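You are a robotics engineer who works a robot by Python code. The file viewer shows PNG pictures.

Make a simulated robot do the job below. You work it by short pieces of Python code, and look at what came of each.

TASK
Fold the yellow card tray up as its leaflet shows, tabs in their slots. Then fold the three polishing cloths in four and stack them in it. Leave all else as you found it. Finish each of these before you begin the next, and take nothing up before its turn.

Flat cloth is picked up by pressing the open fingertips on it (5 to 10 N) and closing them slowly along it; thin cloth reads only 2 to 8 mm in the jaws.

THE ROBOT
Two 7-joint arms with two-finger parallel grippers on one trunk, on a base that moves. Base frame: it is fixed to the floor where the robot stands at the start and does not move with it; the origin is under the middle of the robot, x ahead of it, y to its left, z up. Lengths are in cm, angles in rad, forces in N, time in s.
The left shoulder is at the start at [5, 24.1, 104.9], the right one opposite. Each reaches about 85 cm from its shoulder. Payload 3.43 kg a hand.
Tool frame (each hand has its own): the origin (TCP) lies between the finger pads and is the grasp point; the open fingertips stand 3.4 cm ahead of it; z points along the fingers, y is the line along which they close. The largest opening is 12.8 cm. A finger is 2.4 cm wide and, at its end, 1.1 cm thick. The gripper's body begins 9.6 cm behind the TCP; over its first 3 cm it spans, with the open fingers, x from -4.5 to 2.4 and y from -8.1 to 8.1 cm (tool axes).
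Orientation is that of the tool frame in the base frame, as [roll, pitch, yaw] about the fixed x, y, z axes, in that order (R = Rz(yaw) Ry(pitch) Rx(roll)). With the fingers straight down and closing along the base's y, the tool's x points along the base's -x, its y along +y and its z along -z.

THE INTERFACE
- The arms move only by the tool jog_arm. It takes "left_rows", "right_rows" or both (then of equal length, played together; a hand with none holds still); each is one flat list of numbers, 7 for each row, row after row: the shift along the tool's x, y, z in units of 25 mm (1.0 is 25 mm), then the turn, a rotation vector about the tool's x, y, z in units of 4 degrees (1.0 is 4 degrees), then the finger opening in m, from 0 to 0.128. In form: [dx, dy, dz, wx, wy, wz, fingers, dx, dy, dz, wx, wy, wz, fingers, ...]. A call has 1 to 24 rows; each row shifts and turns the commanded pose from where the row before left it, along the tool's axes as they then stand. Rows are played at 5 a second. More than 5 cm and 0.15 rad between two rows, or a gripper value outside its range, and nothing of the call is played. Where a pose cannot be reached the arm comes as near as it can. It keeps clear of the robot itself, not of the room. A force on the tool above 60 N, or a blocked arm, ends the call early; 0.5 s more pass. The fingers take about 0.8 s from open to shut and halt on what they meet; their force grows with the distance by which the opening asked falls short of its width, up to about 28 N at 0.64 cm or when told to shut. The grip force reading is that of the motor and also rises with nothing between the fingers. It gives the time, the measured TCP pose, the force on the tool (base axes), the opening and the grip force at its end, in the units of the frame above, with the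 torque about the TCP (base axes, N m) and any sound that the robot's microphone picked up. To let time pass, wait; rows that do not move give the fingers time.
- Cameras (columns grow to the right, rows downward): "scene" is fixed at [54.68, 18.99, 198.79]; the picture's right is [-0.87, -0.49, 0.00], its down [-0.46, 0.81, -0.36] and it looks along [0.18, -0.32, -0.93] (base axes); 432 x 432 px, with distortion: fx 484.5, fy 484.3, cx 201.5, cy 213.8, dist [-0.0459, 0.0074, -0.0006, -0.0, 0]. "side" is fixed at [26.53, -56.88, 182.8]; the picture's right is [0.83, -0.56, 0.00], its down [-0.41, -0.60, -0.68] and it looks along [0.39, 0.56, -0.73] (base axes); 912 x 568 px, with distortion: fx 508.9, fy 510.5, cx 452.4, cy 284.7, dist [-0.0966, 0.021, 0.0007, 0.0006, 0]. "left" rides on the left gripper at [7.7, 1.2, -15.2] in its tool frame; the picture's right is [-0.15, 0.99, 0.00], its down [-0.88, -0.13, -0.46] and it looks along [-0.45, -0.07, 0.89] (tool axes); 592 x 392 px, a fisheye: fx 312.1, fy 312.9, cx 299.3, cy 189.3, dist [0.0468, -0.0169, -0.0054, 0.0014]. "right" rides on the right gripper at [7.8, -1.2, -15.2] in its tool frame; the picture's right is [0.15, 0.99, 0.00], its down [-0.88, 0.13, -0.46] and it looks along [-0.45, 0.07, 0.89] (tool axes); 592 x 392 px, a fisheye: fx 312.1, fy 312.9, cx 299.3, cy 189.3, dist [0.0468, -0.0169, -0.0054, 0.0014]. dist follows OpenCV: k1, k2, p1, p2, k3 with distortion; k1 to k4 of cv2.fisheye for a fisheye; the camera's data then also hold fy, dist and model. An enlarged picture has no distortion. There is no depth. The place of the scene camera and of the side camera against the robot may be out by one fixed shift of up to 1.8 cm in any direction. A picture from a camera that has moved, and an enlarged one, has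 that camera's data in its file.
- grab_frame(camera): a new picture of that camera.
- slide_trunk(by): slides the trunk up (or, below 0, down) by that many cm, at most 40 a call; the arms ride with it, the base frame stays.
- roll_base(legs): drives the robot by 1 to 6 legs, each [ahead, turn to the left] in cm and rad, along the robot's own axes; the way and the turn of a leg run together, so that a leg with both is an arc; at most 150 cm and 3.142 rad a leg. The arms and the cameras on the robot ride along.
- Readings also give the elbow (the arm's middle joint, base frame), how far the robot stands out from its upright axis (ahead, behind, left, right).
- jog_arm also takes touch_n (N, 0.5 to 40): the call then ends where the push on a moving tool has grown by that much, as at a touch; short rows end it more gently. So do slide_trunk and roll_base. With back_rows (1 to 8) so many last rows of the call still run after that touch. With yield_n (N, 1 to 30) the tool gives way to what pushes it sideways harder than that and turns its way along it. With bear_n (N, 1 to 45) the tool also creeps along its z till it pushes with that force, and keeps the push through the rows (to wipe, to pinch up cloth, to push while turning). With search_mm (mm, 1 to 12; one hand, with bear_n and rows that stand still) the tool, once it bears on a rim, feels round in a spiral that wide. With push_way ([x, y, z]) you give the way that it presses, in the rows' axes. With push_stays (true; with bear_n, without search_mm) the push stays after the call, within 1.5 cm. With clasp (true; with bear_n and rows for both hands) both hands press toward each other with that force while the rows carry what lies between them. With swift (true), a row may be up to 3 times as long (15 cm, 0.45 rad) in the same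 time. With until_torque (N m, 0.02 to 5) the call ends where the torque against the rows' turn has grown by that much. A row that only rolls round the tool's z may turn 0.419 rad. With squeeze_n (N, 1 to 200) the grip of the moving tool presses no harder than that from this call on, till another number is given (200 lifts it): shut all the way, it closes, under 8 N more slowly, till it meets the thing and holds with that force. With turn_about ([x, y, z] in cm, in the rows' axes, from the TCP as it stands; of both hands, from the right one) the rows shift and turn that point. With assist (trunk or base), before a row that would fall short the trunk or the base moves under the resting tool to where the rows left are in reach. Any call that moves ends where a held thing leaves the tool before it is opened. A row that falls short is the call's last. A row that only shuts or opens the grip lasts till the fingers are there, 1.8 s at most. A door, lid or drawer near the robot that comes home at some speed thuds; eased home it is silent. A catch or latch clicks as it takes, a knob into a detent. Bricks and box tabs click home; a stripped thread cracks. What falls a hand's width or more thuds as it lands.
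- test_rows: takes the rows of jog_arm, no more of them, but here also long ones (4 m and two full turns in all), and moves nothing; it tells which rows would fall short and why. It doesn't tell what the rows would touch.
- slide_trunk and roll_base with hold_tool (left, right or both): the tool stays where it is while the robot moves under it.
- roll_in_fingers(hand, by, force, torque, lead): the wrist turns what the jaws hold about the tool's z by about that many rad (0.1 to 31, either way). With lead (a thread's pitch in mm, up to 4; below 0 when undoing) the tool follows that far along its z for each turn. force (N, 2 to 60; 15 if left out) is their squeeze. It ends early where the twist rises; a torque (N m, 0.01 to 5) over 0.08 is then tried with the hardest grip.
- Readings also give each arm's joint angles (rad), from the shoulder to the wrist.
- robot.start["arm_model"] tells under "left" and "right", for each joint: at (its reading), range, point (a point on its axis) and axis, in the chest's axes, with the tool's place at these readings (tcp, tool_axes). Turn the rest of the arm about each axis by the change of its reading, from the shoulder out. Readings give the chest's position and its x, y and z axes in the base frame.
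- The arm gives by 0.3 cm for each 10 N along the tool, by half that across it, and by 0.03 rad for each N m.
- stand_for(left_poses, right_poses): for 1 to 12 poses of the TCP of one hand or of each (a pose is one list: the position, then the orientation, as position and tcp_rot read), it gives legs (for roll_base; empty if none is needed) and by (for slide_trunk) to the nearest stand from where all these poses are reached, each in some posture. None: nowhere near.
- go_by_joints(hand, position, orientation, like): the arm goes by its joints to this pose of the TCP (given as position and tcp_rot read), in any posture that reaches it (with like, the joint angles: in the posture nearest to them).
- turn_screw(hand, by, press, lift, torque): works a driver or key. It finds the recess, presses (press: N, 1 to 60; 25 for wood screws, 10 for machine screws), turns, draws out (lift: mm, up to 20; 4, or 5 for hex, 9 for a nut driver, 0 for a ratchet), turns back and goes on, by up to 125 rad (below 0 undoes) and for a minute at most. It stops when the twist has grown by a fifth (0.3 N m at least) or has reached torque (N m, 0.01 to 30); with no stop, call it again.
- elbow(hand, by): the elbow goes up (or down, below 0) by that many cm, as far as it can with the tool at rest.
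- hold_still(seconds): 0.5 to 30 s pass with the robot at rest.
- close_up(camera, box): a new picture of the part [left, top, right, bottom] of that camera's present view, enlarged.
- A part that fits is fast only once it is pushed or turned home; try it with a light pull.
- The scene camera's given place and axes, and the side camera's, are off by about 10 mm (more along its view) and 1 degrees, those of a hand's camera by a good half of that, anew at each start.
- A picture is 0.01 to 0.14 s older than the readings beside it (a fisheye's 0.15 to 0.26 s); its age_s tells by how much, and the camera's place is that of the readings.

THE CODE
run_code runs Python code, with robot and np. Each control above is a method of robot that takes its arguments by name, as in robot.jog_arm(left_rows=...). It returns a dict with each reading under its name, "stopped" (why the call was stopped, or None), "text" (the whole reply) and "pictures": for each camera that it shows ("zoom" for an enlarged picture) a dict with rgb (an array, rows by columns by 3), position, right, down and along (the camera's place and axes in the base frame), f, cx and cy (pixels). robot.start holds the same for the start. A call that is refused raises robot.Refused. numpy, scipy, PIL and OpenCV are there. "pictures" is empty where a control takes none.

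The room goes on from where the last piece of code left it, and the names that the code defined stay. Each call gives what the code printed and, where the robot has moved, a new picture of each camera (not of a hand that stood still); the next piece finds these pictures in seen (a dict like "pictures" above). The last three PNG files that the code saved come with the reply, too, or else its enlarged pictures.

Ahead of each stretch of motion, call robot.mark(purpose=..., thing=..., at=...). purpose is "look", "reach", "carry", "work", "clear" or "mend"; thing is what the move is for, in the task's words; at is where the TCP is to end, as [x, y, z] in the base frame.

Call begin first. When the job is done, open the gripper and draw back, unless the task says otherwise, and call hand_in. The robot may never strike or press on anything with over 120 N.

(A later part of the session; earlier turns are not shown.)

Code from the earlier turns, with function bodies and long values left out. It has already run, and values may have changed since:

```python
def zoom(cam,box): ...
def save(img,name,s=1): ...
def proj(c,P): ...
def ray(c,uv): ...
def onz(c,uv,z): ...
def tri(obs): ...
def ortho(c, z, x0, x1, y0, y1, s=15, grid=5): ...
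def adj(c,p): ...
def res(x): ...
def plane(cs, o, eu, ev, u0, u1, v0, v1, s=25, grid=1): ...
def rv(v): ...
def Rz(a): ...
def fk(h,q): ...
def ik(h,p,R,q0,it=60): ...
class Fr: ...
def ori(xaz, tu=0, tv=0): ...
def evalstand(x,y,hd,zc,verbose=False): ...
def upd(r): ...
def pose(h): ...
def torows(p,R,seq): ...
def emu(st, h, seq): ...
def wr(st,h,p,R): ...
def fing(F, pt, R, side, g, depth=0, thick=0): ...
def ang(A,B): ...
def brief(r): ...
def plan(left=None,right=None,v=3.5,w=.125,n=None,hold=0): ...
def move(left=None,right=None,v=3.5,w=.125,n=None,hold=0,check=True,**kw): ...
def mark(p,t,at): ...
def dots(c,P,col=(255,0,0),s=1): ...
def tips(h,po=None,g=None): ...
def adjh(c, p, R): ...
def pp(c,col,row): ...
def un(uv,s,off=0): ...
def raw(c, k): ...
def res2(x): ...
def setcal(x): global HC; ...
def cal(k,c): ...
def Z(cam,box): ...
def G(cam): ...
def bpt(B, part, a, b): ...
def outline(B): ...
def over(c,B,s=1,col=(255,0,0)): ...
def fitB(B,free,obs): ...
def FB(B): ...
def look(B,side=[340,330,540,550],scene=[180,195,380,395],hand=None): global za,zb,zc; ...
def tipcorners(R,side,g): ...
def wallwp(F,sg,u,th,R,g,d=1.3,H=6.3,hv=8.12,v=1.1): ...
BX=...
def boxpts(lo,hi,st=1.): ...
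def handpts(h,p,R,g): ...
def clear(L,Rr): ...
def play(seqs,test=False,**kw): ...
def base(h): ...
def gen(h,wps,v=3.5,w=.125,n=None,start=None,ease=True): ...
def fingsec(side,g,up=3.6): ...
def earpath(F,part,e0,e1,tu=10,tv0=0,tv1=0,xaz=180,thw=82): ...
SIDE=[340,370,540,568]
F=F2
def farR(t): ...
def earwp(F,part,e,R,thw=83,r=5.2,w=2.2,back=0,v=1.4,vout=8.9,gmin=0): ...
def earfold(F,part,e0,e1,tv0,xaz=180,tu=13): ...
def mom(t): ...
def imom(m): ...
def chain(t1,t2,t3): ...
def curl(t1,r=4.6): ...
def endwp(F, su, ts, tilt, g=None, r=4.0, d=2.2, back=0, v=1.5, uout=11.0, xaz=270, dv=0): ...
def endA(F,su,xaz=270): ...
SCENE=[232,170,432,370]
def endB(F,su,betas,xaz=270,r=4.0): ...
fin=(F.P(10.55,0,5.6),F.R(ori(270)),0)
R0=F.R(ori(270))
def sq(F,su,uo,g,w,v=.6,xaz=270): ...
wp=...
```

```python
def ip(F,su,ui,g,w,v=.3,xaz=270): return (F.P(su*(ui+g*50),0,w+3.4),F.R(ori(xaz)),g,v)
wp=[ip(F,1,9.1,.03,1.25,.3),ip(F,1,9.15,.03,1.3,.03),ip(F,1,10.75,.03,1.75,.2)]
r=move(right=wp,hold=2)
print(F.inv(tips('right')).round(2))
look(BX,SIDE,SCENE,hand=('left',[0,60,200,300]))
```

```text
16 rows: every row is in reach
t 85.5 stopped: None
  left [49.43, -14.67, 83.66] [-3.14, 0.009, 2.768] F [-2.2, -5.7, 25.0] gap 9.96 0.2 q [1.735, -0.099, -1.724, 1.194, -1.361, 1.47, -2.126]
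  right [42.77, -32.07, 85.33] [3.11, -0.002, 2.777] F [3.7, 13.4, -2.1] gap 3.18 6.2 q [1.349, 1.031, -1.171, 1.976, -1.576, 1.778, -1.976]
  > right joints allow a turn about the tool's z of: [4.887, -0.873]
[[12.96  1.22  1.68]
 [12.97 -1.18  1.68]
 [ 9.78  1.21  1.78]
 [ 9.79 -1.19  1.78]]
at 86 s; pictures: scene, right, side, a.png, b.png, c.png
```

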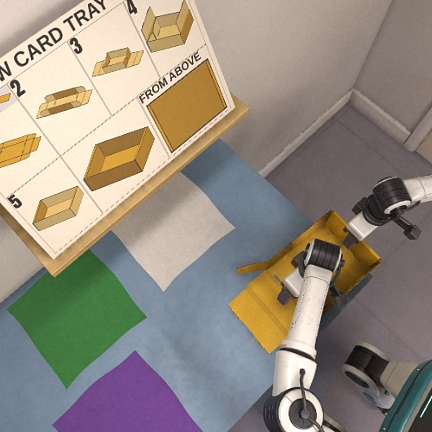

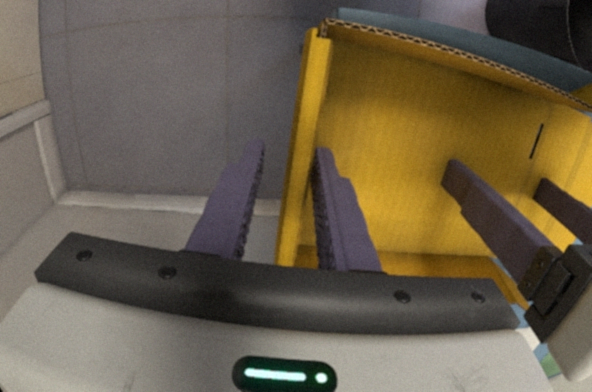

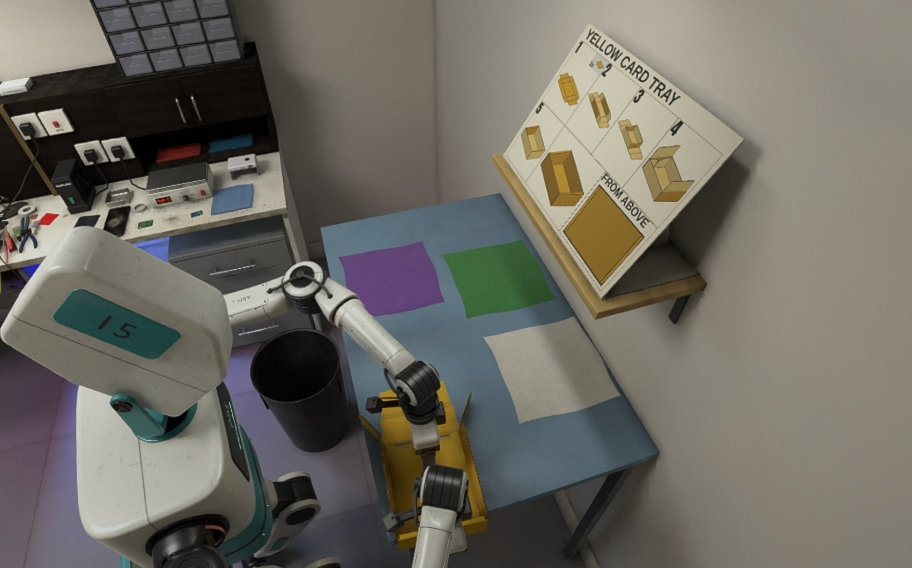

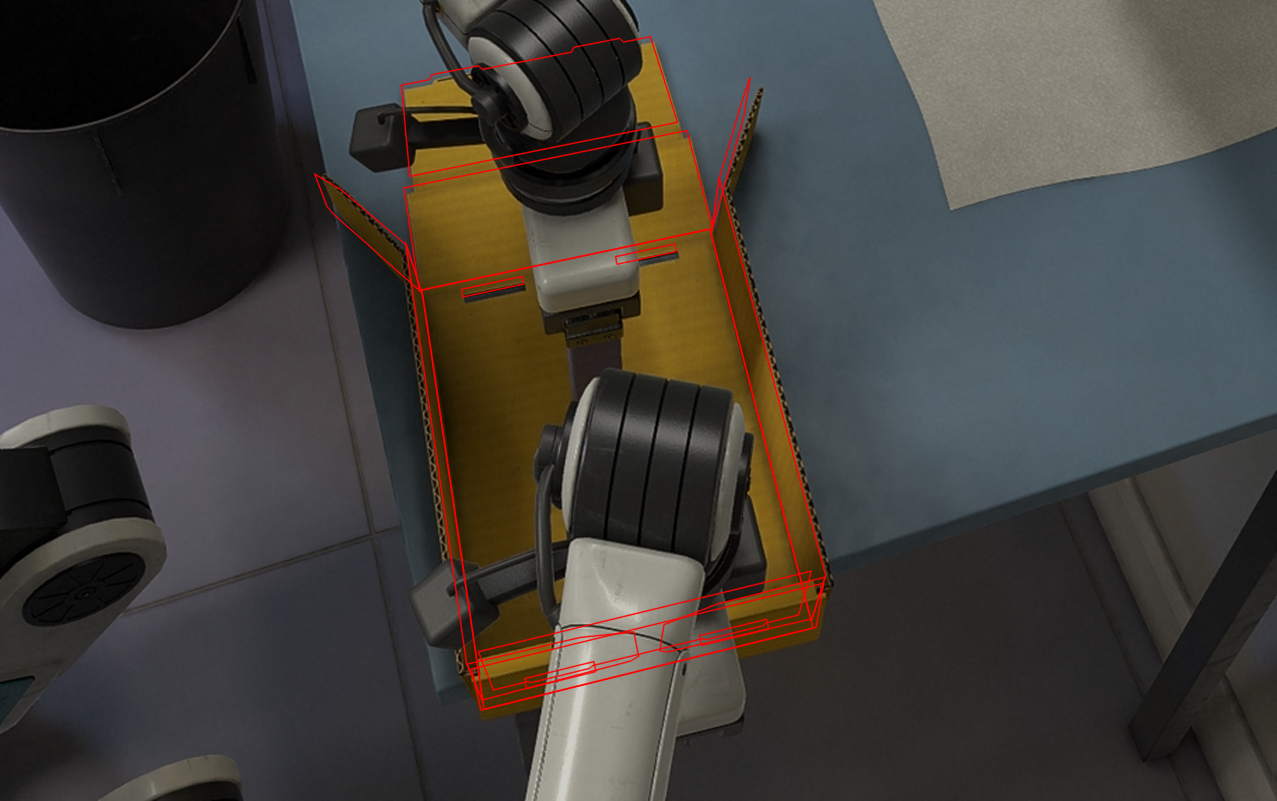

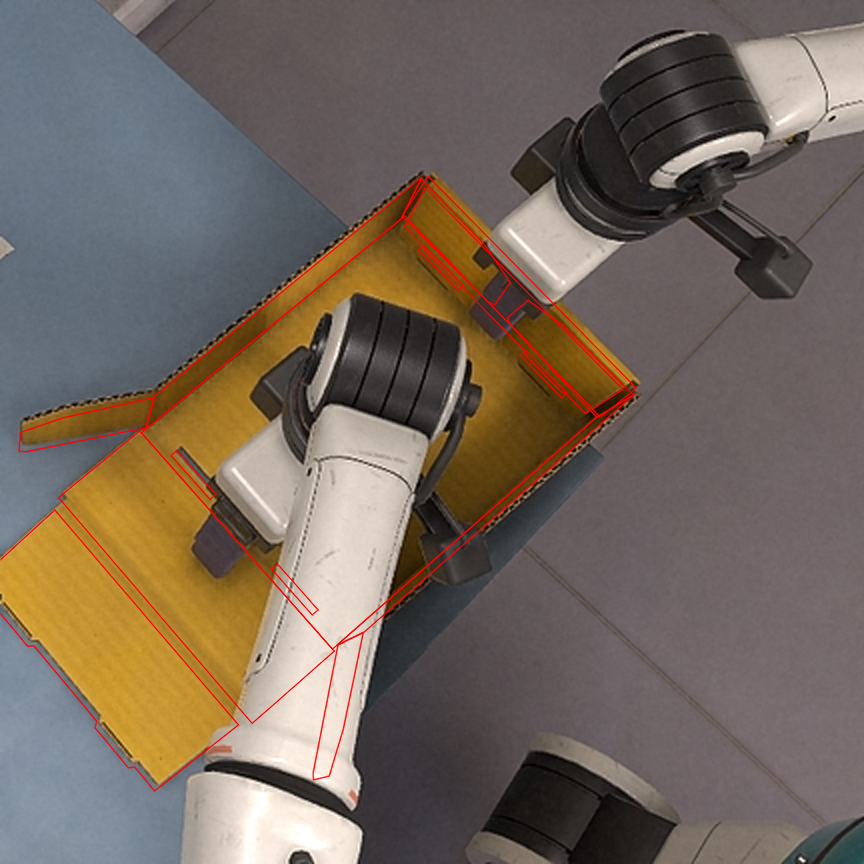

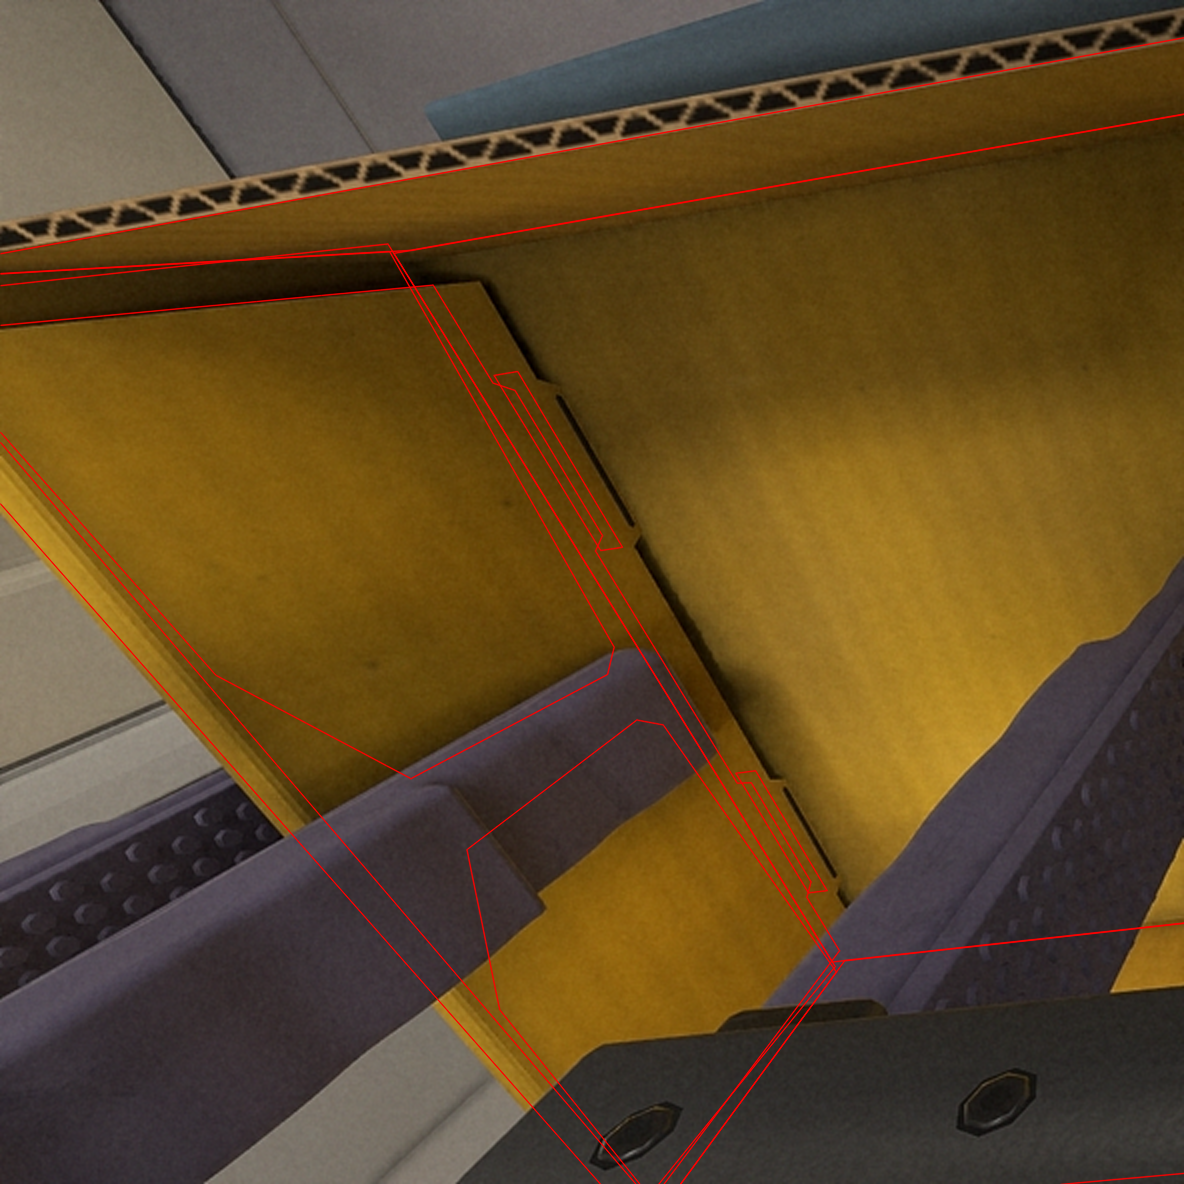

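```python
wp=[ip(F,1,10.85,.016,1.85,.25),ip(F,1,10.9,.009,1.9,.2),(F.P(11.35,0,5.3),R0,0)]
r=move(right=wp,hold=3)
print(F.inv(tips('right')).round(2))
look(BX,SIDE,SCENE,hand=('left',[0,60,200,300]))
```

```text
9 rows: every row is in reach
t 87.4 stopped: None
  left [49.4, -14.75, 83.66] [-3.14, 0.009, 2.766] F [-2.0, -6.1, 26.7] gap 9.96 0.0 q [1.733, -0.099, -1.724, 1.192, -1.36, 1.47, -2.126]
  right [42.9, -31.65, 85.49] [3.136, 0.0, 2.773] F [0.3, 6.3, 1.0] gap 0.87 27.9 q [1.361, 0.998, -1.18, 1.969, -1.59, 1.808, -1.946]
  > right joints allow a turn about the tool's z of: [4.887, -1.047]
[[11.46  1.19  1.89]
 [11.46 -1.21  1.89]
 [10.59  1.19  1.89]
 [10.59 -1.21  1.89]]
at 87 s; pictures: scene, right, side, a.png, b.png, c.png
```

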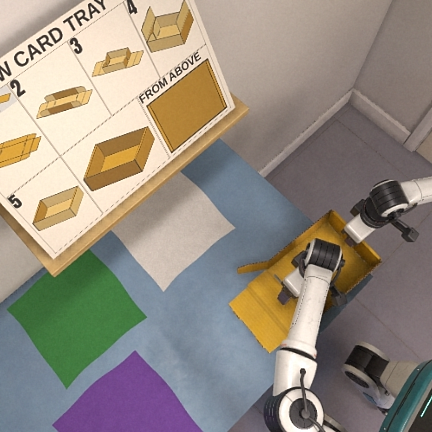

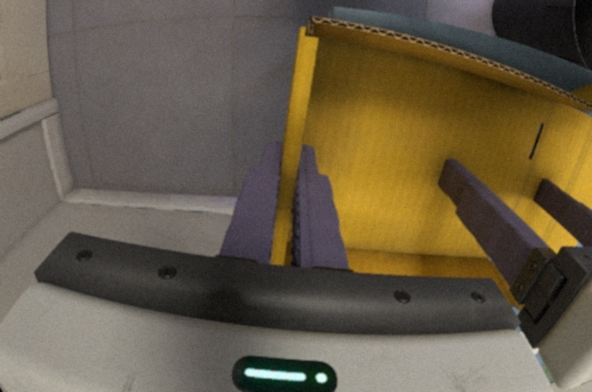

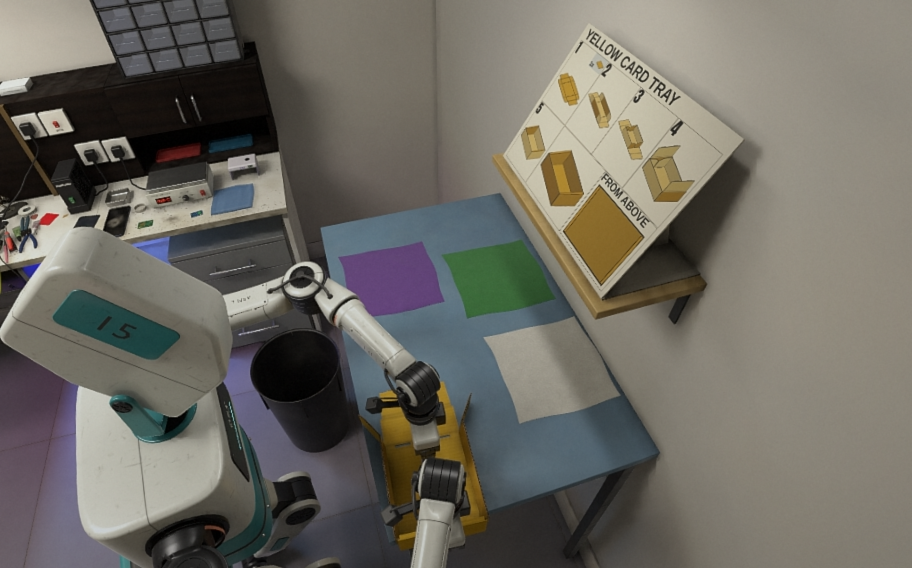

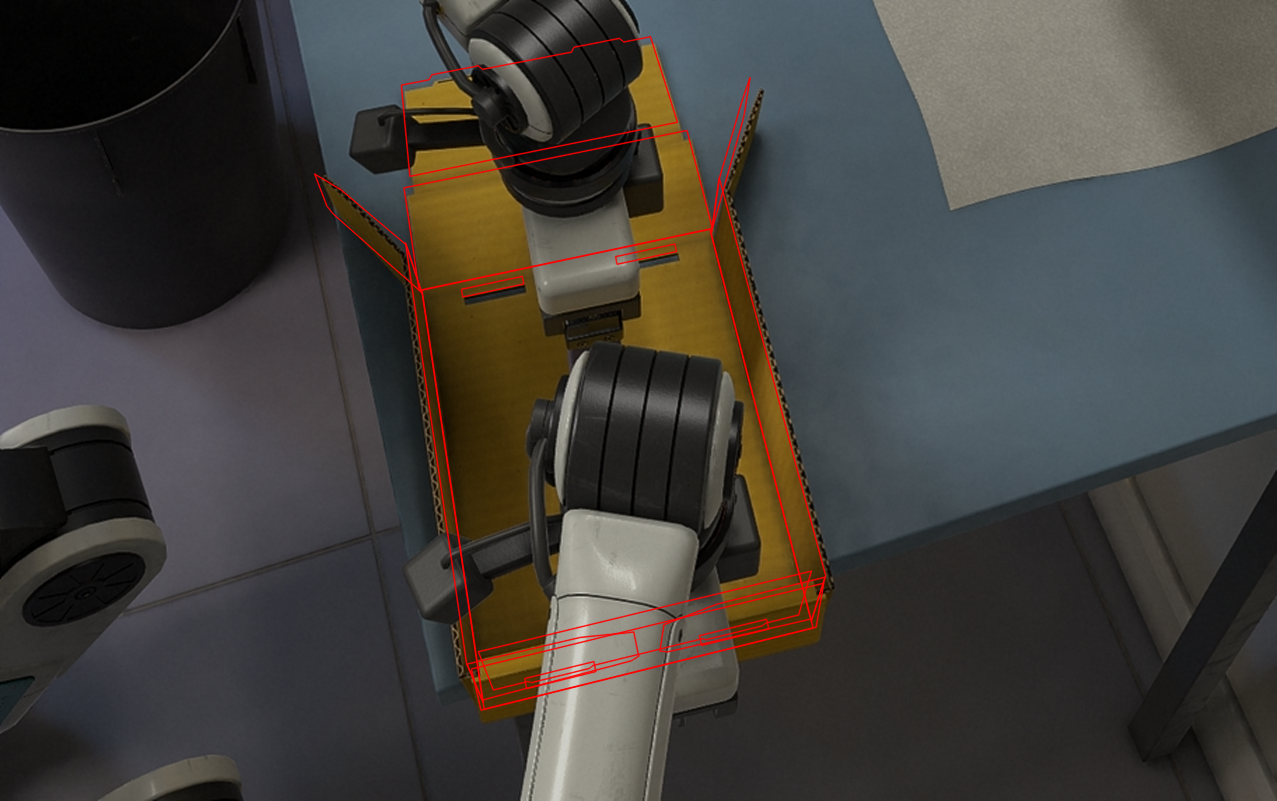

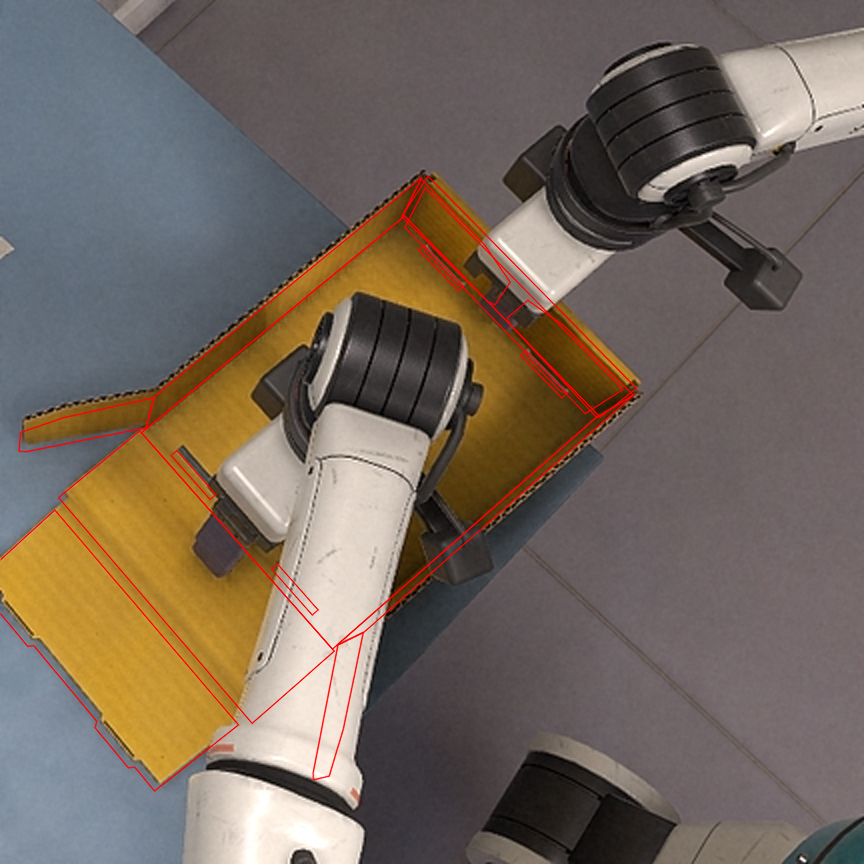

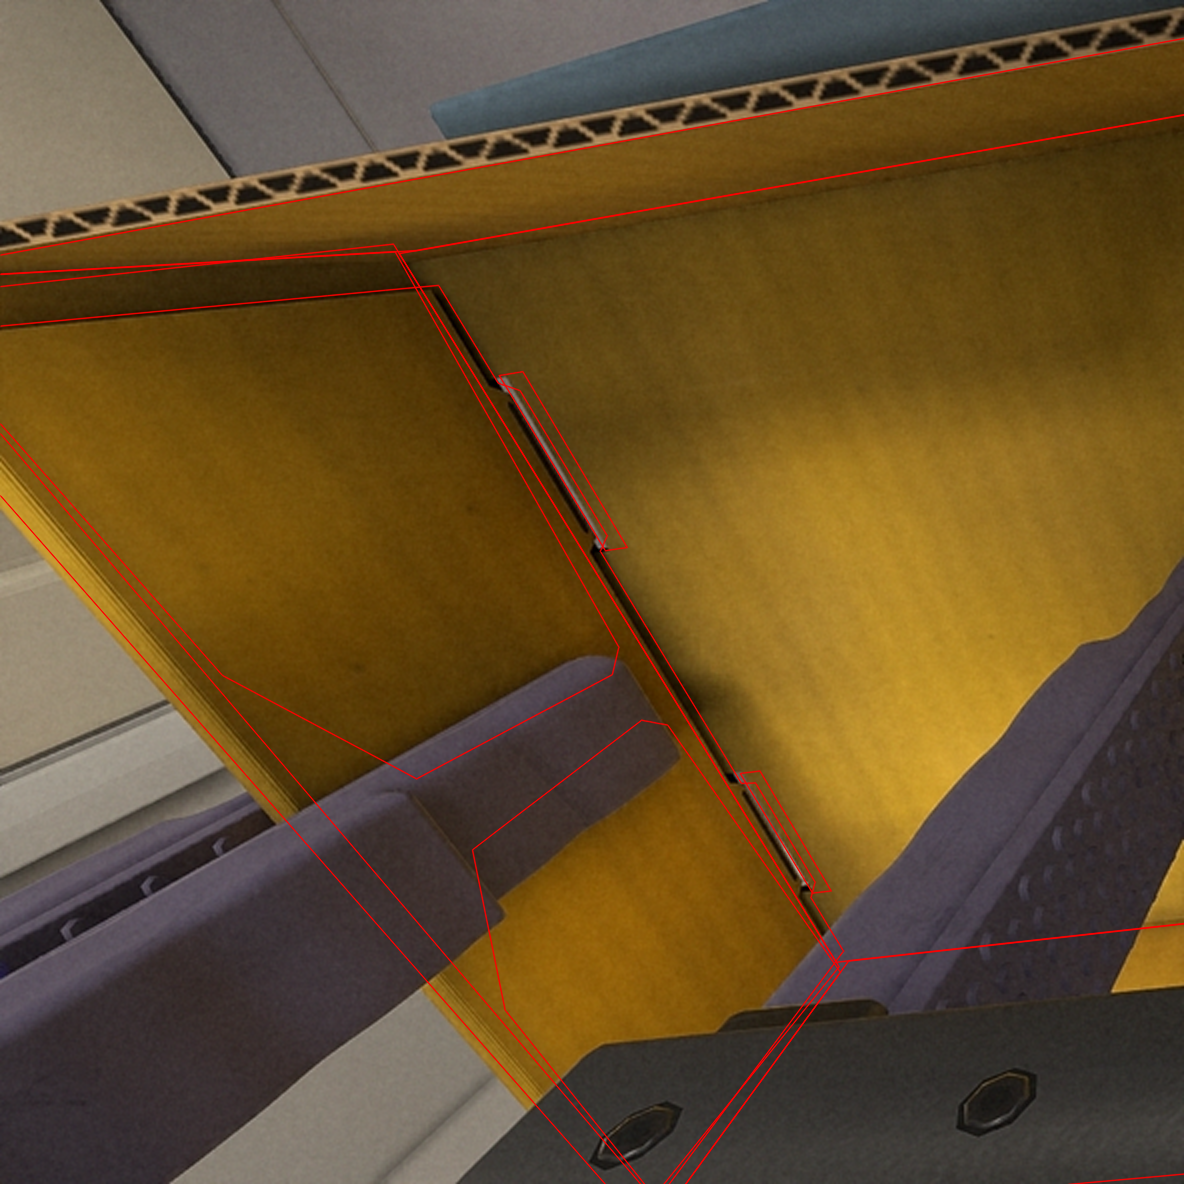

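```python
wp=[(F.P(11.85,0,5.3),R0,0,.3),(F.P(11.9,0,5.28),R0,.014,.02),(F.P(11.9,0,4.4),R0,.014,.25)]
s={'right':[(F.P(11.7,0,5.3),R0,0),(F.P(11.9,0,5.3),R0,0)]+[(F.P(11.9,0,5.3),R0,.014)]*3+[(F.P(11.9,0,5.3-.22*i),R0,.014) for i in range(1,5)]+[(F.P(11.9,0,4.42),R0,.014)]}
r=play(s)
print(F.inv(tips('right')).round(2))
look(BX,SIDE,SCENE,hand=('left',[0,60,200,300]))
```

```text
t 90.0 stopped: None
  left [49.39, -14.75, 83.66] [-3.14, 0.009, 2.766] F [-2.2, -7.2, 27.3] gap 9.96 0.0 q [1.733, -0.101, -1.724, 1.19, -1.361, 1.47, -2.126]
  right [42.88, -31.94, 85.02] [3.122, 0.0, 2.775] F [0.7, 9.8, 8.2] gap 1.53 4.3 q [1.346, 1.019, -1.176, 1.972, -1.593, 1.785, -1.965]
  > right joints allow a turn about the tool's z of: [4.887, -1.047]
  > heard: click, click
[[12.02  1.28  1.41]
 [12.02 -1.12  1.41]
 [10.49  1.28  1.44]
 [10.49 -1.12  1.44]]
at 90 s; pictures: scene, right, side, a.png, b.png, c.png
```

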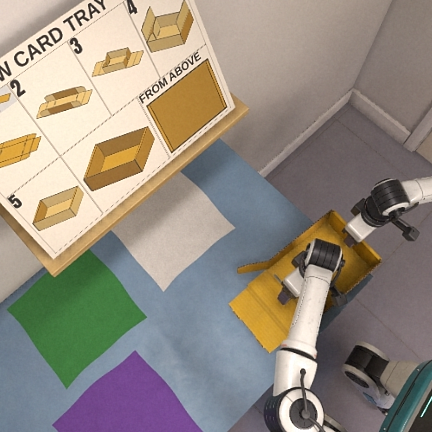

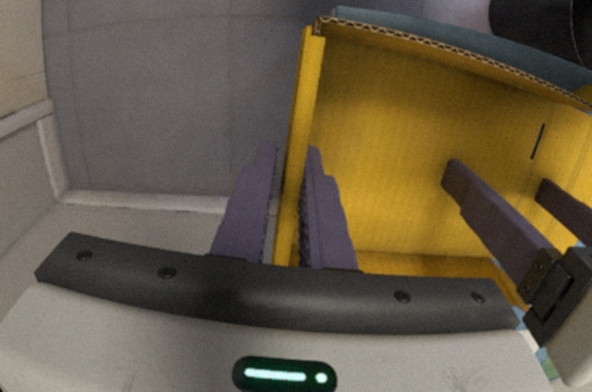

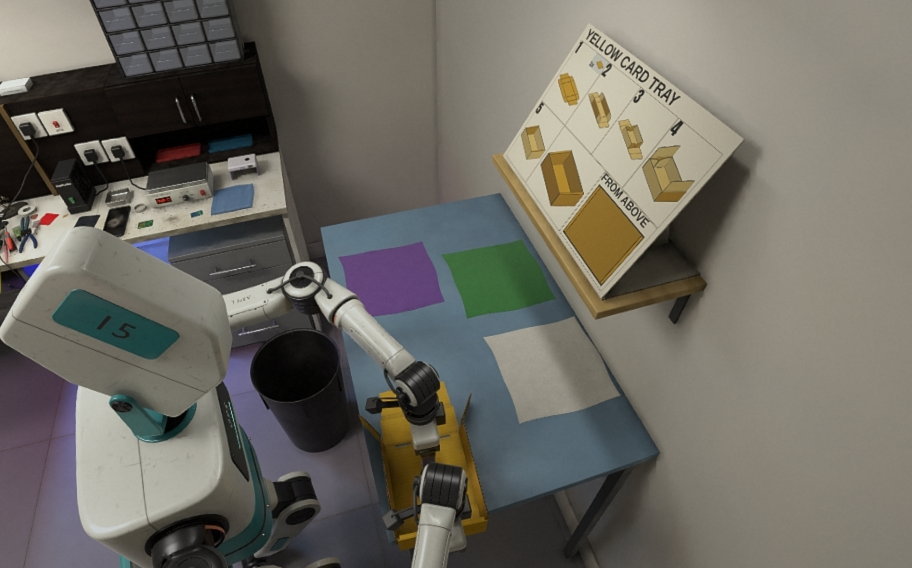

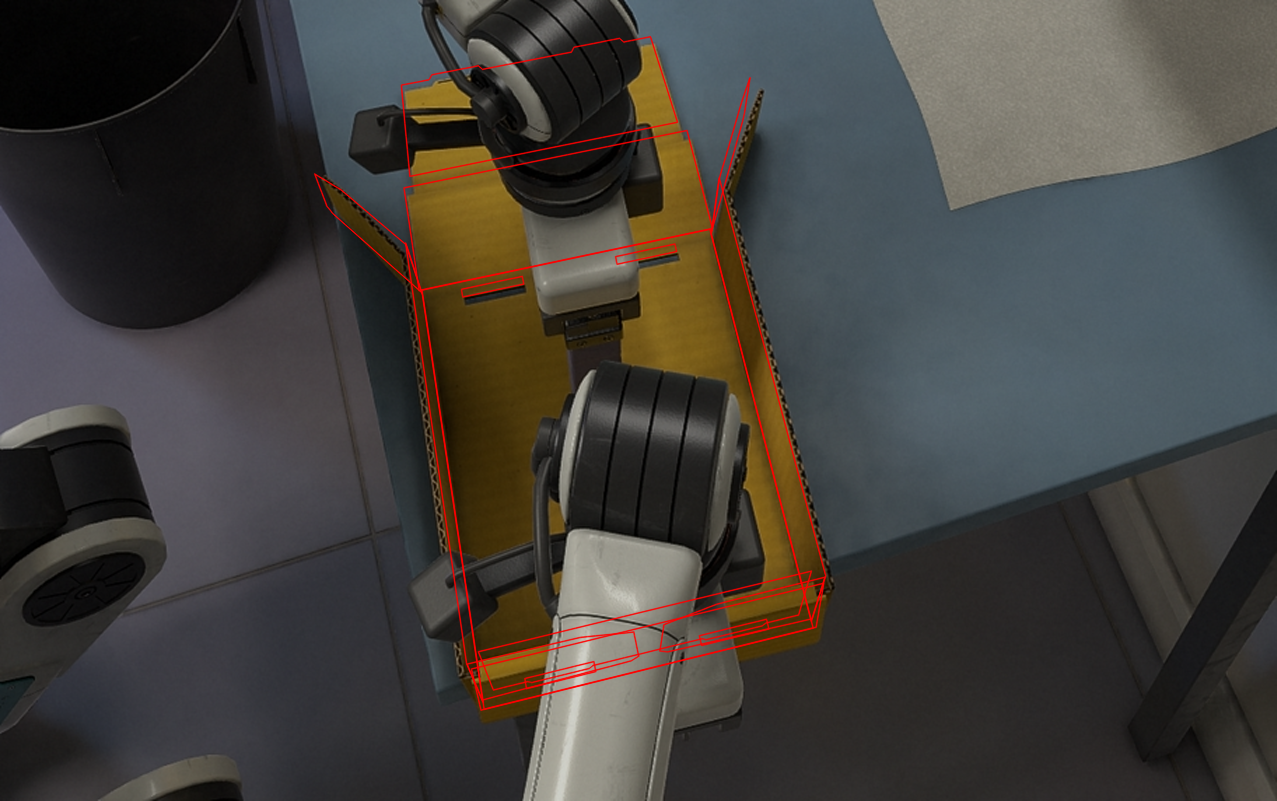

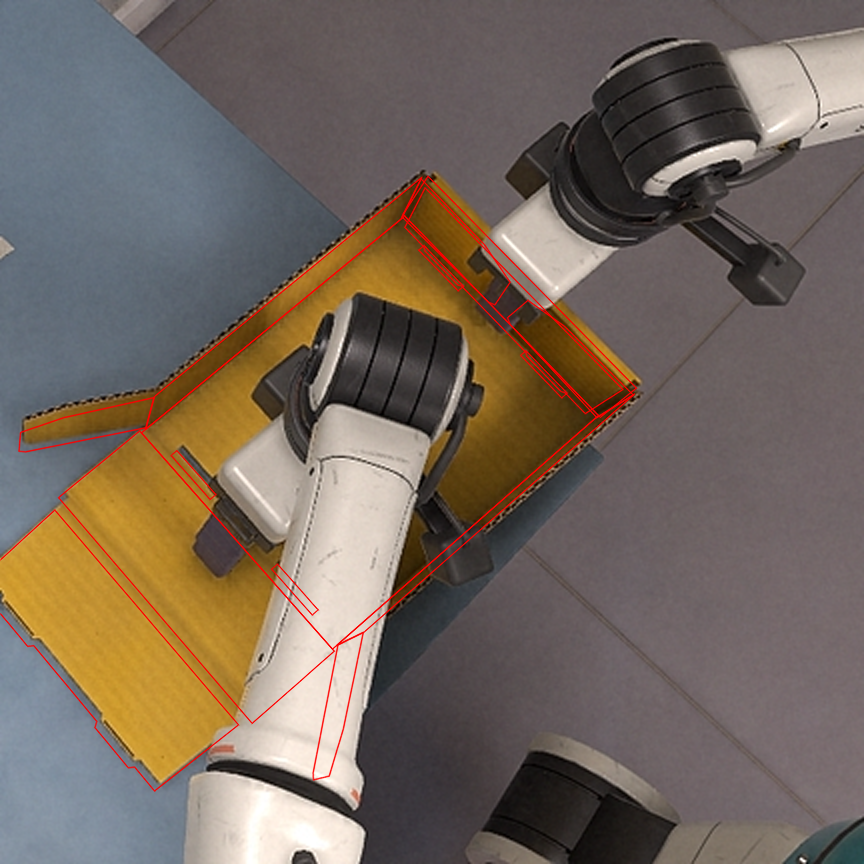

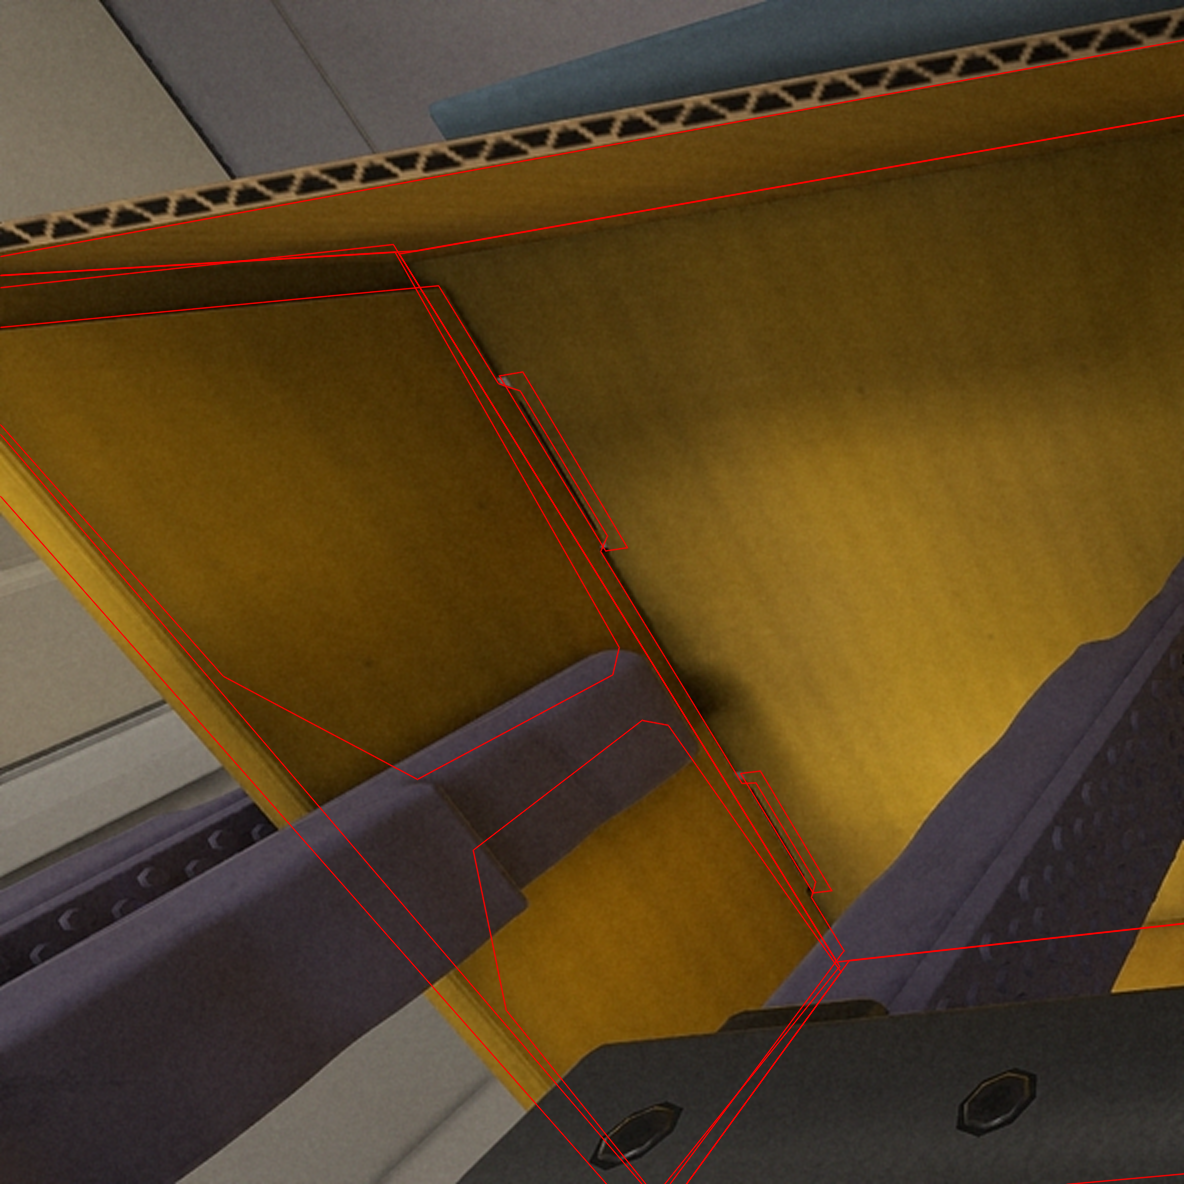

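```python
F3=Fr(F.P(.42,0,0),F.a)
TC=np.array([34.14,-26.24,80.2]);FT=Fr(TC,np.arctan2(-.9577,-.2878))
F4=Fr(FT.P(-17,12.5,0),FT.a);print(F4.o,F4.a)
HOLD=(10.6,0,4.85)
mark('reach','finished end of the yellow card tray',F3.P(HOLD))
r=play({'right':[(F3.P(10.95,0,4.6),R0,.016),(F3.P(HOLD),R0,.016),(F3.P(HOLD),R0,.016),(F3.P(HOLD),R0,0),(F3.P(HOLD),R0,0)]})
save(Z('left',[0,60,200,300]),'c.png',1.5)
F=F4
wpn,outn=earfold(F4,'nl',-32,169,6,xaz=0);wpf,outf=earfold(F4,'fl',-35,169,0,xaz=0)
preL=(wpn[0][0]+[0,0,6.4],wpn[0][1],0)
pl,Rl=pose('left');pr,Rr=pose('right')
sl=gen('left',[(pl+[0,0,3],Rl,.1,1.6),(pl+[0,0,9.5]+F3.M@[-1.5,0,0],Rl,.085,3),(F4.P(-14,-6,13),F4.R(ori(315,-7,3)),.03),preL])
tr=gen('right',[(pr+[0,0,.7],Rr,0,.7),(F4.P(HOLD)+[0,0,.7],F4.R(ori(270)),0,1.6),(F4.P(HOLD)+[0,0,-.05],F4.R(ori(270)),0,.4)])
k=max(6,len(sl)-len(tr));sr=[(pr,Rr,0)]*k+tr;sl+=[sl[-1]]*(len(sr)-len(sl))
print([clear(a,b) for a,b in zip(sl,sr)])
mark('carry','yellow card tray',tr[-1][0])
if play({'left':sl,'right':sr},test=True): r=play({'left':sl,'right':sr})
BX.update(x=F4.o[0],y=F4.o[1],a=F4.a,nl=-32,fl=-35);SIDE=[340,330,540,550];SCENE=[190,195,390,395];look(BX,SIDE,SCENE,hand='left')
```

```text
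[ 51.00369713 -13.55671497  80.2       ] -1.8627224519152892
t 91.6 stopped: None
  left [49.41, -14.72, 83.66] [-3.14, 0.007, 2.768] F [-2.7, -5.2, 25.0] gap 9.96 0.1 q [1.733, -0.098, -1.724, 1.194, -1.36, 1.47, -2.126]
  right [42.94, -31.64, 85.16] [3.133, -0.004, 2.77] F [-3.5, -2.5, 0.9] gap 0.9 27.5 q [1.353, 0.998, -1.178, 1.965, -1.592, 1.803, -1.948]
  > right joints allow a turn about the tool's z of: [4.887, -1.047]
[2.0, 2.0, 2.4, 4.2, 5.4, 7.2, 9.2, 11.3, 13.4, 15.5, 17.1, 17.9, 17.0, 16.2, 15.5, 14.8, 15.0, 15.7, 15.9]
19 rows: every row is in reach
t 95.9 stopped: None
  left [41.35, 4.08, 90.84] [3.025, -0.222, -1.834] F [0.8, -2.5, 1.4] gap 0.0 21.6 q [1.965, 0.661, -1.742, 1.976, -1.052, 1.374, -0.473]
  right [48.2, -23.48, 85.16] [3.133, -0.004, 2.854] F [-1.5, 1.3, 6.9] gap 0.9 28.4 q [1.452, 0.702, -1.299, 1.777, -1.613, 1.775, -1.915]
  > left joints allow a turn about the tool's z of: [2.618, -4.014]
  > right joints allow a turn about the tool's z of: [4.887, -1.047]
at 96 s; pictures: scene, right, left, side, a.png, b.png, c.png
```

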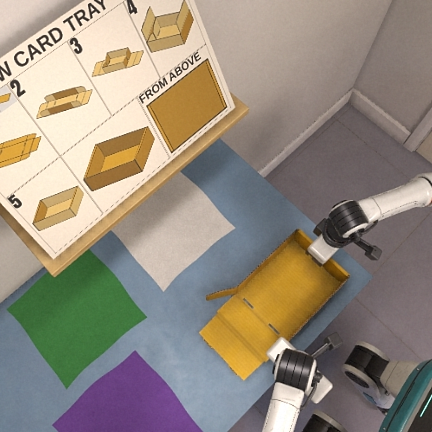

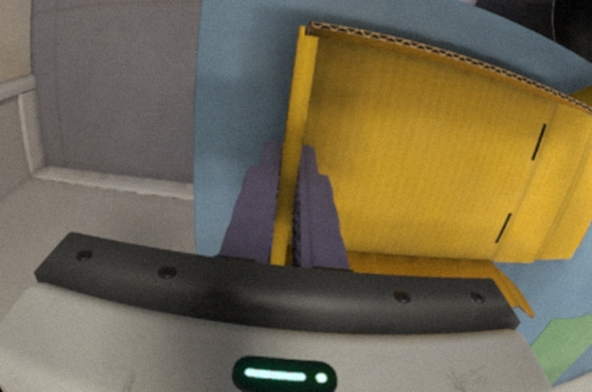

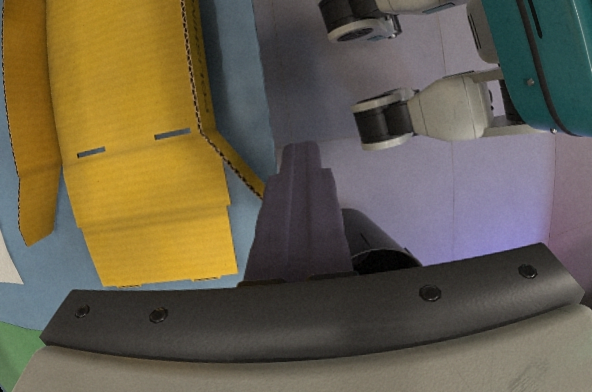

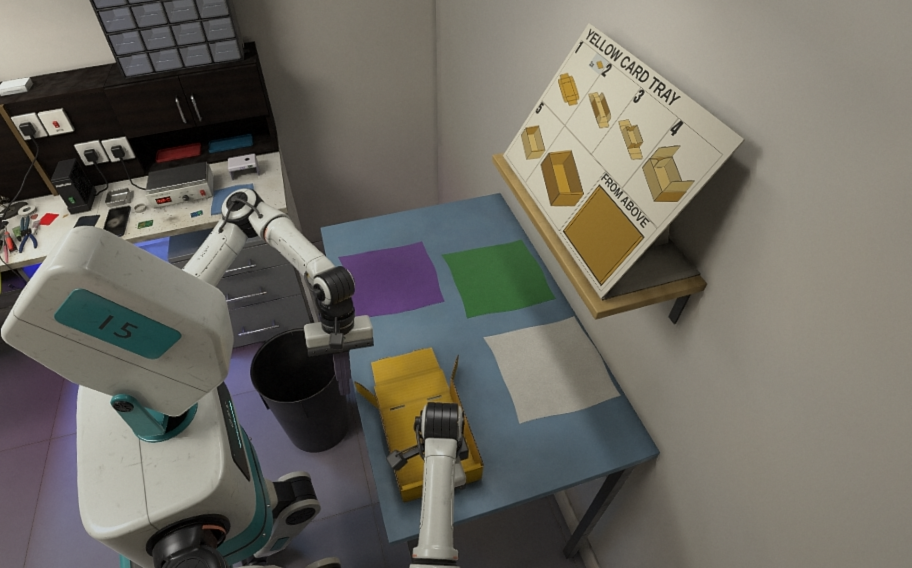

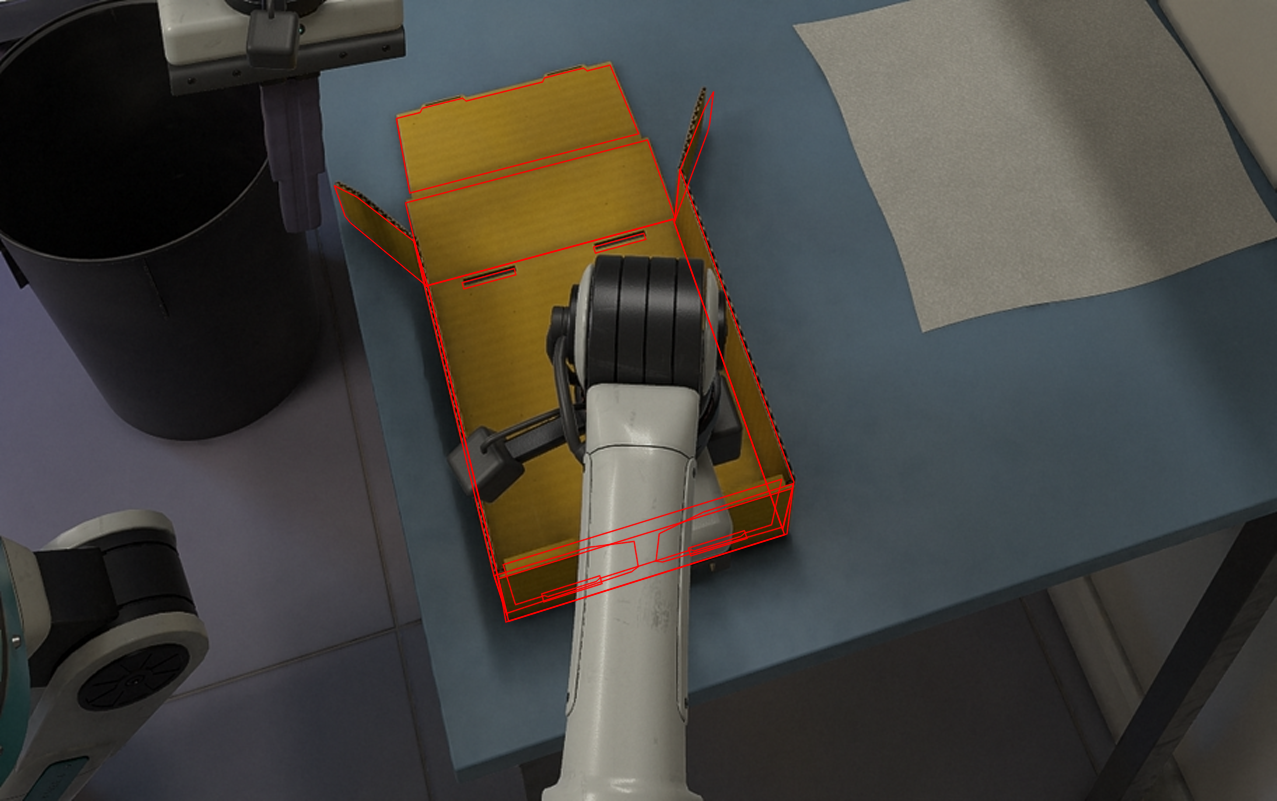

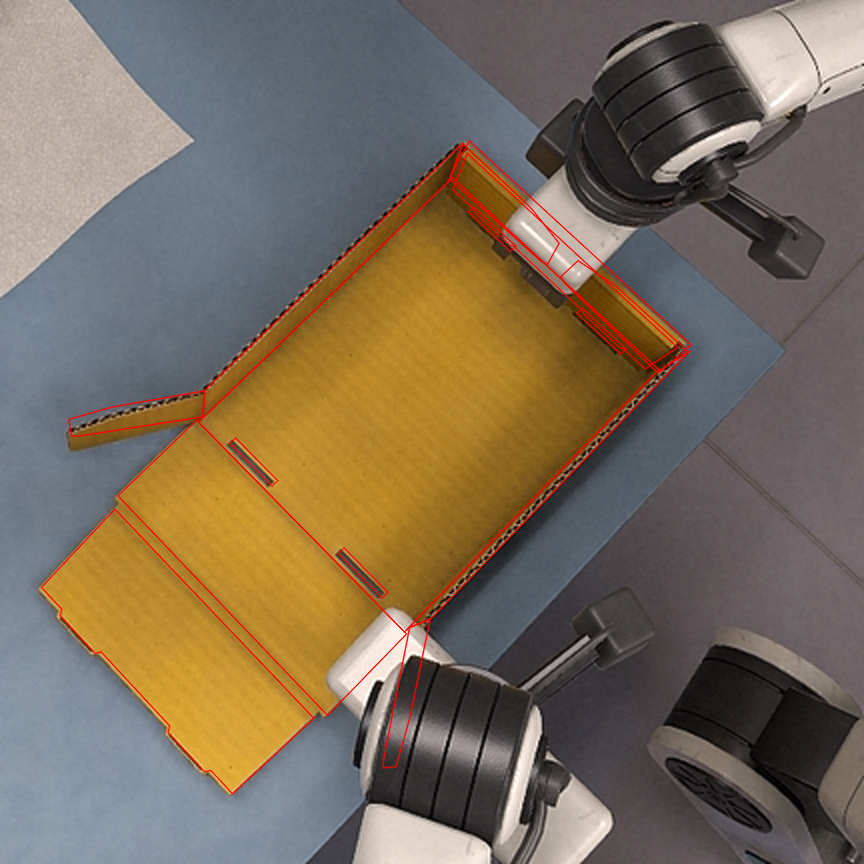

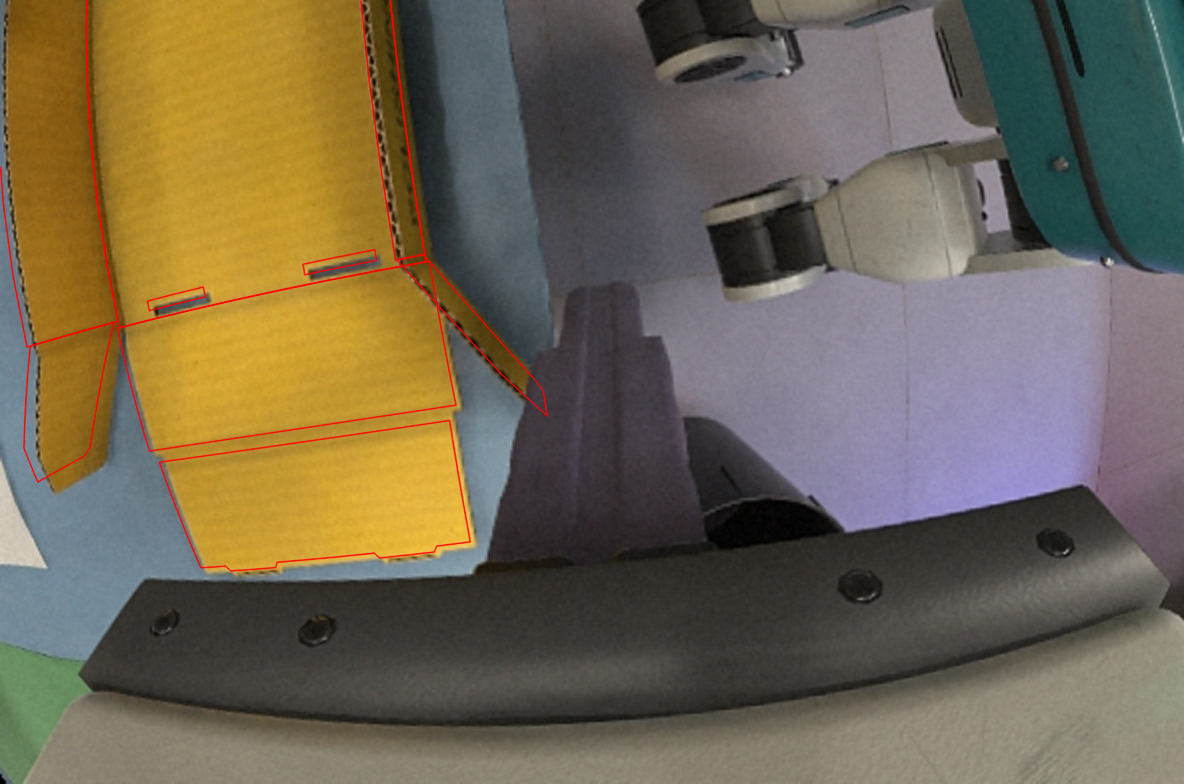

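```python
F=Fr(F4.P(-.12,-.03,0),F4.a);BX.update(x=F.o[0],y=F.o[1])
def earfold(F,part,e0,e1,tv0,xaz=180,tu=13,thw=87,vout=8.55):
    sg=1 if part[0]=='f' else -1;su=1 if part[1]=='r' else -1;wp=[]
    def R(e): return ori(xaz,su*tu,tv0+(sg*(90-thw)-tv0)*np.clip((e-e0)/(100-e0),0,1))
    def gm(e): return float(np.interp(e,[e0,50,100,125],[0,.064,.064,0]))
    wp.append(earwp(F,part,e0,R(e0),thw,back=.9,v=2.2,vout=vout))
    for e in list(np.arange(e0+10,e1-5,15))+[e1]: wp.append(earwp(F,part,e,R(e),thw,gmin=gm(e),v=1.5 if e<130 else 1,vout=vout))
    out=[earwp(F,part,e,R(e),thw,w=w,vout=vout+.6,v=1.8) for e,w in((145,2.6),(120,4),(100,7.6))]
    return wp,out
wpn,outn=earfold(F,'nl',-32,169,6,xaz=0,tu=15);wpf,outf=earfold(F,'fl',-31,169,0,xaz=0,tu=15)
print([clear(x,pose('right')+(.009,)) for x in wpn+wpf])
mark('work','fold in the near left ear of the yellow card tray',wpn[-1][0])
r=move(left=wpn,hold=1)
save(over(G('left'),dict(BX,nl=169),2),'c.png')
if r and not r['stopped']:
    pre=(wpf[0][0]+[0,0,5.6],wpf[0][1],0)
    mark('reach','far left ear of the yellow card tray',pre[0])
    r=move(left=outn+[(F.P(-13,2,12),F.R(ori(0,-15,0)),.03),pre])
    BX.update(nl=85);look(BX,SIDE,SCENE)
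```

```text
[14.5, 14.9, 15.4, 15.4, 15.2, 14.5, 13.8, 12.7, 11.4, 10.3, 8.9, 8.0, 7.2, 6.9, 7.0, 12.9, 13.5, 14.0, 14.0, 13.8, 13.3, 12.6, 11.6, 10.4, 9.1, 7.9, 6.7, 5.6, 4.8, 4.6]
17 rows: every row is in reach
t 99.6 stopped: None
  left [45.33, -5.07, 85.7] [-3.084, -0.26, -1.876] F [1.2, -1.4, -0.9] gap 1.65 0.1 q [1.859, 0.422, -1.791, 1.847, -1.297, 1.145, -0.384]
  right [48.21, -23.52, 85.16] [3.133, -0.002, 2.855] F [0.3, -0.2, 6.3] gap 0.9 27.9 q [1.452, 0.703, -1.299, 1.778, -1.616, 1.772, -1.916]
  > left joints allow a turn about the tool's z of: [2.618, -4.014]
12 rows: left hand would fall short: row 12 (row 12: the arm is stretched; short by 1.0 cm and 0.0 rad; no clear posture reaches the last pose from here; it does with the base 10.0 cm ahead and 0.0 to the left; it does with the tool turned by [-0.07, -0.244, 0.07] rad about the base axes; with assist the robot looks for a place from which the rows are in reach)
NOT MOVED
at 100 s; pictures: scene, left, side, c.png, a.png, b.png
```

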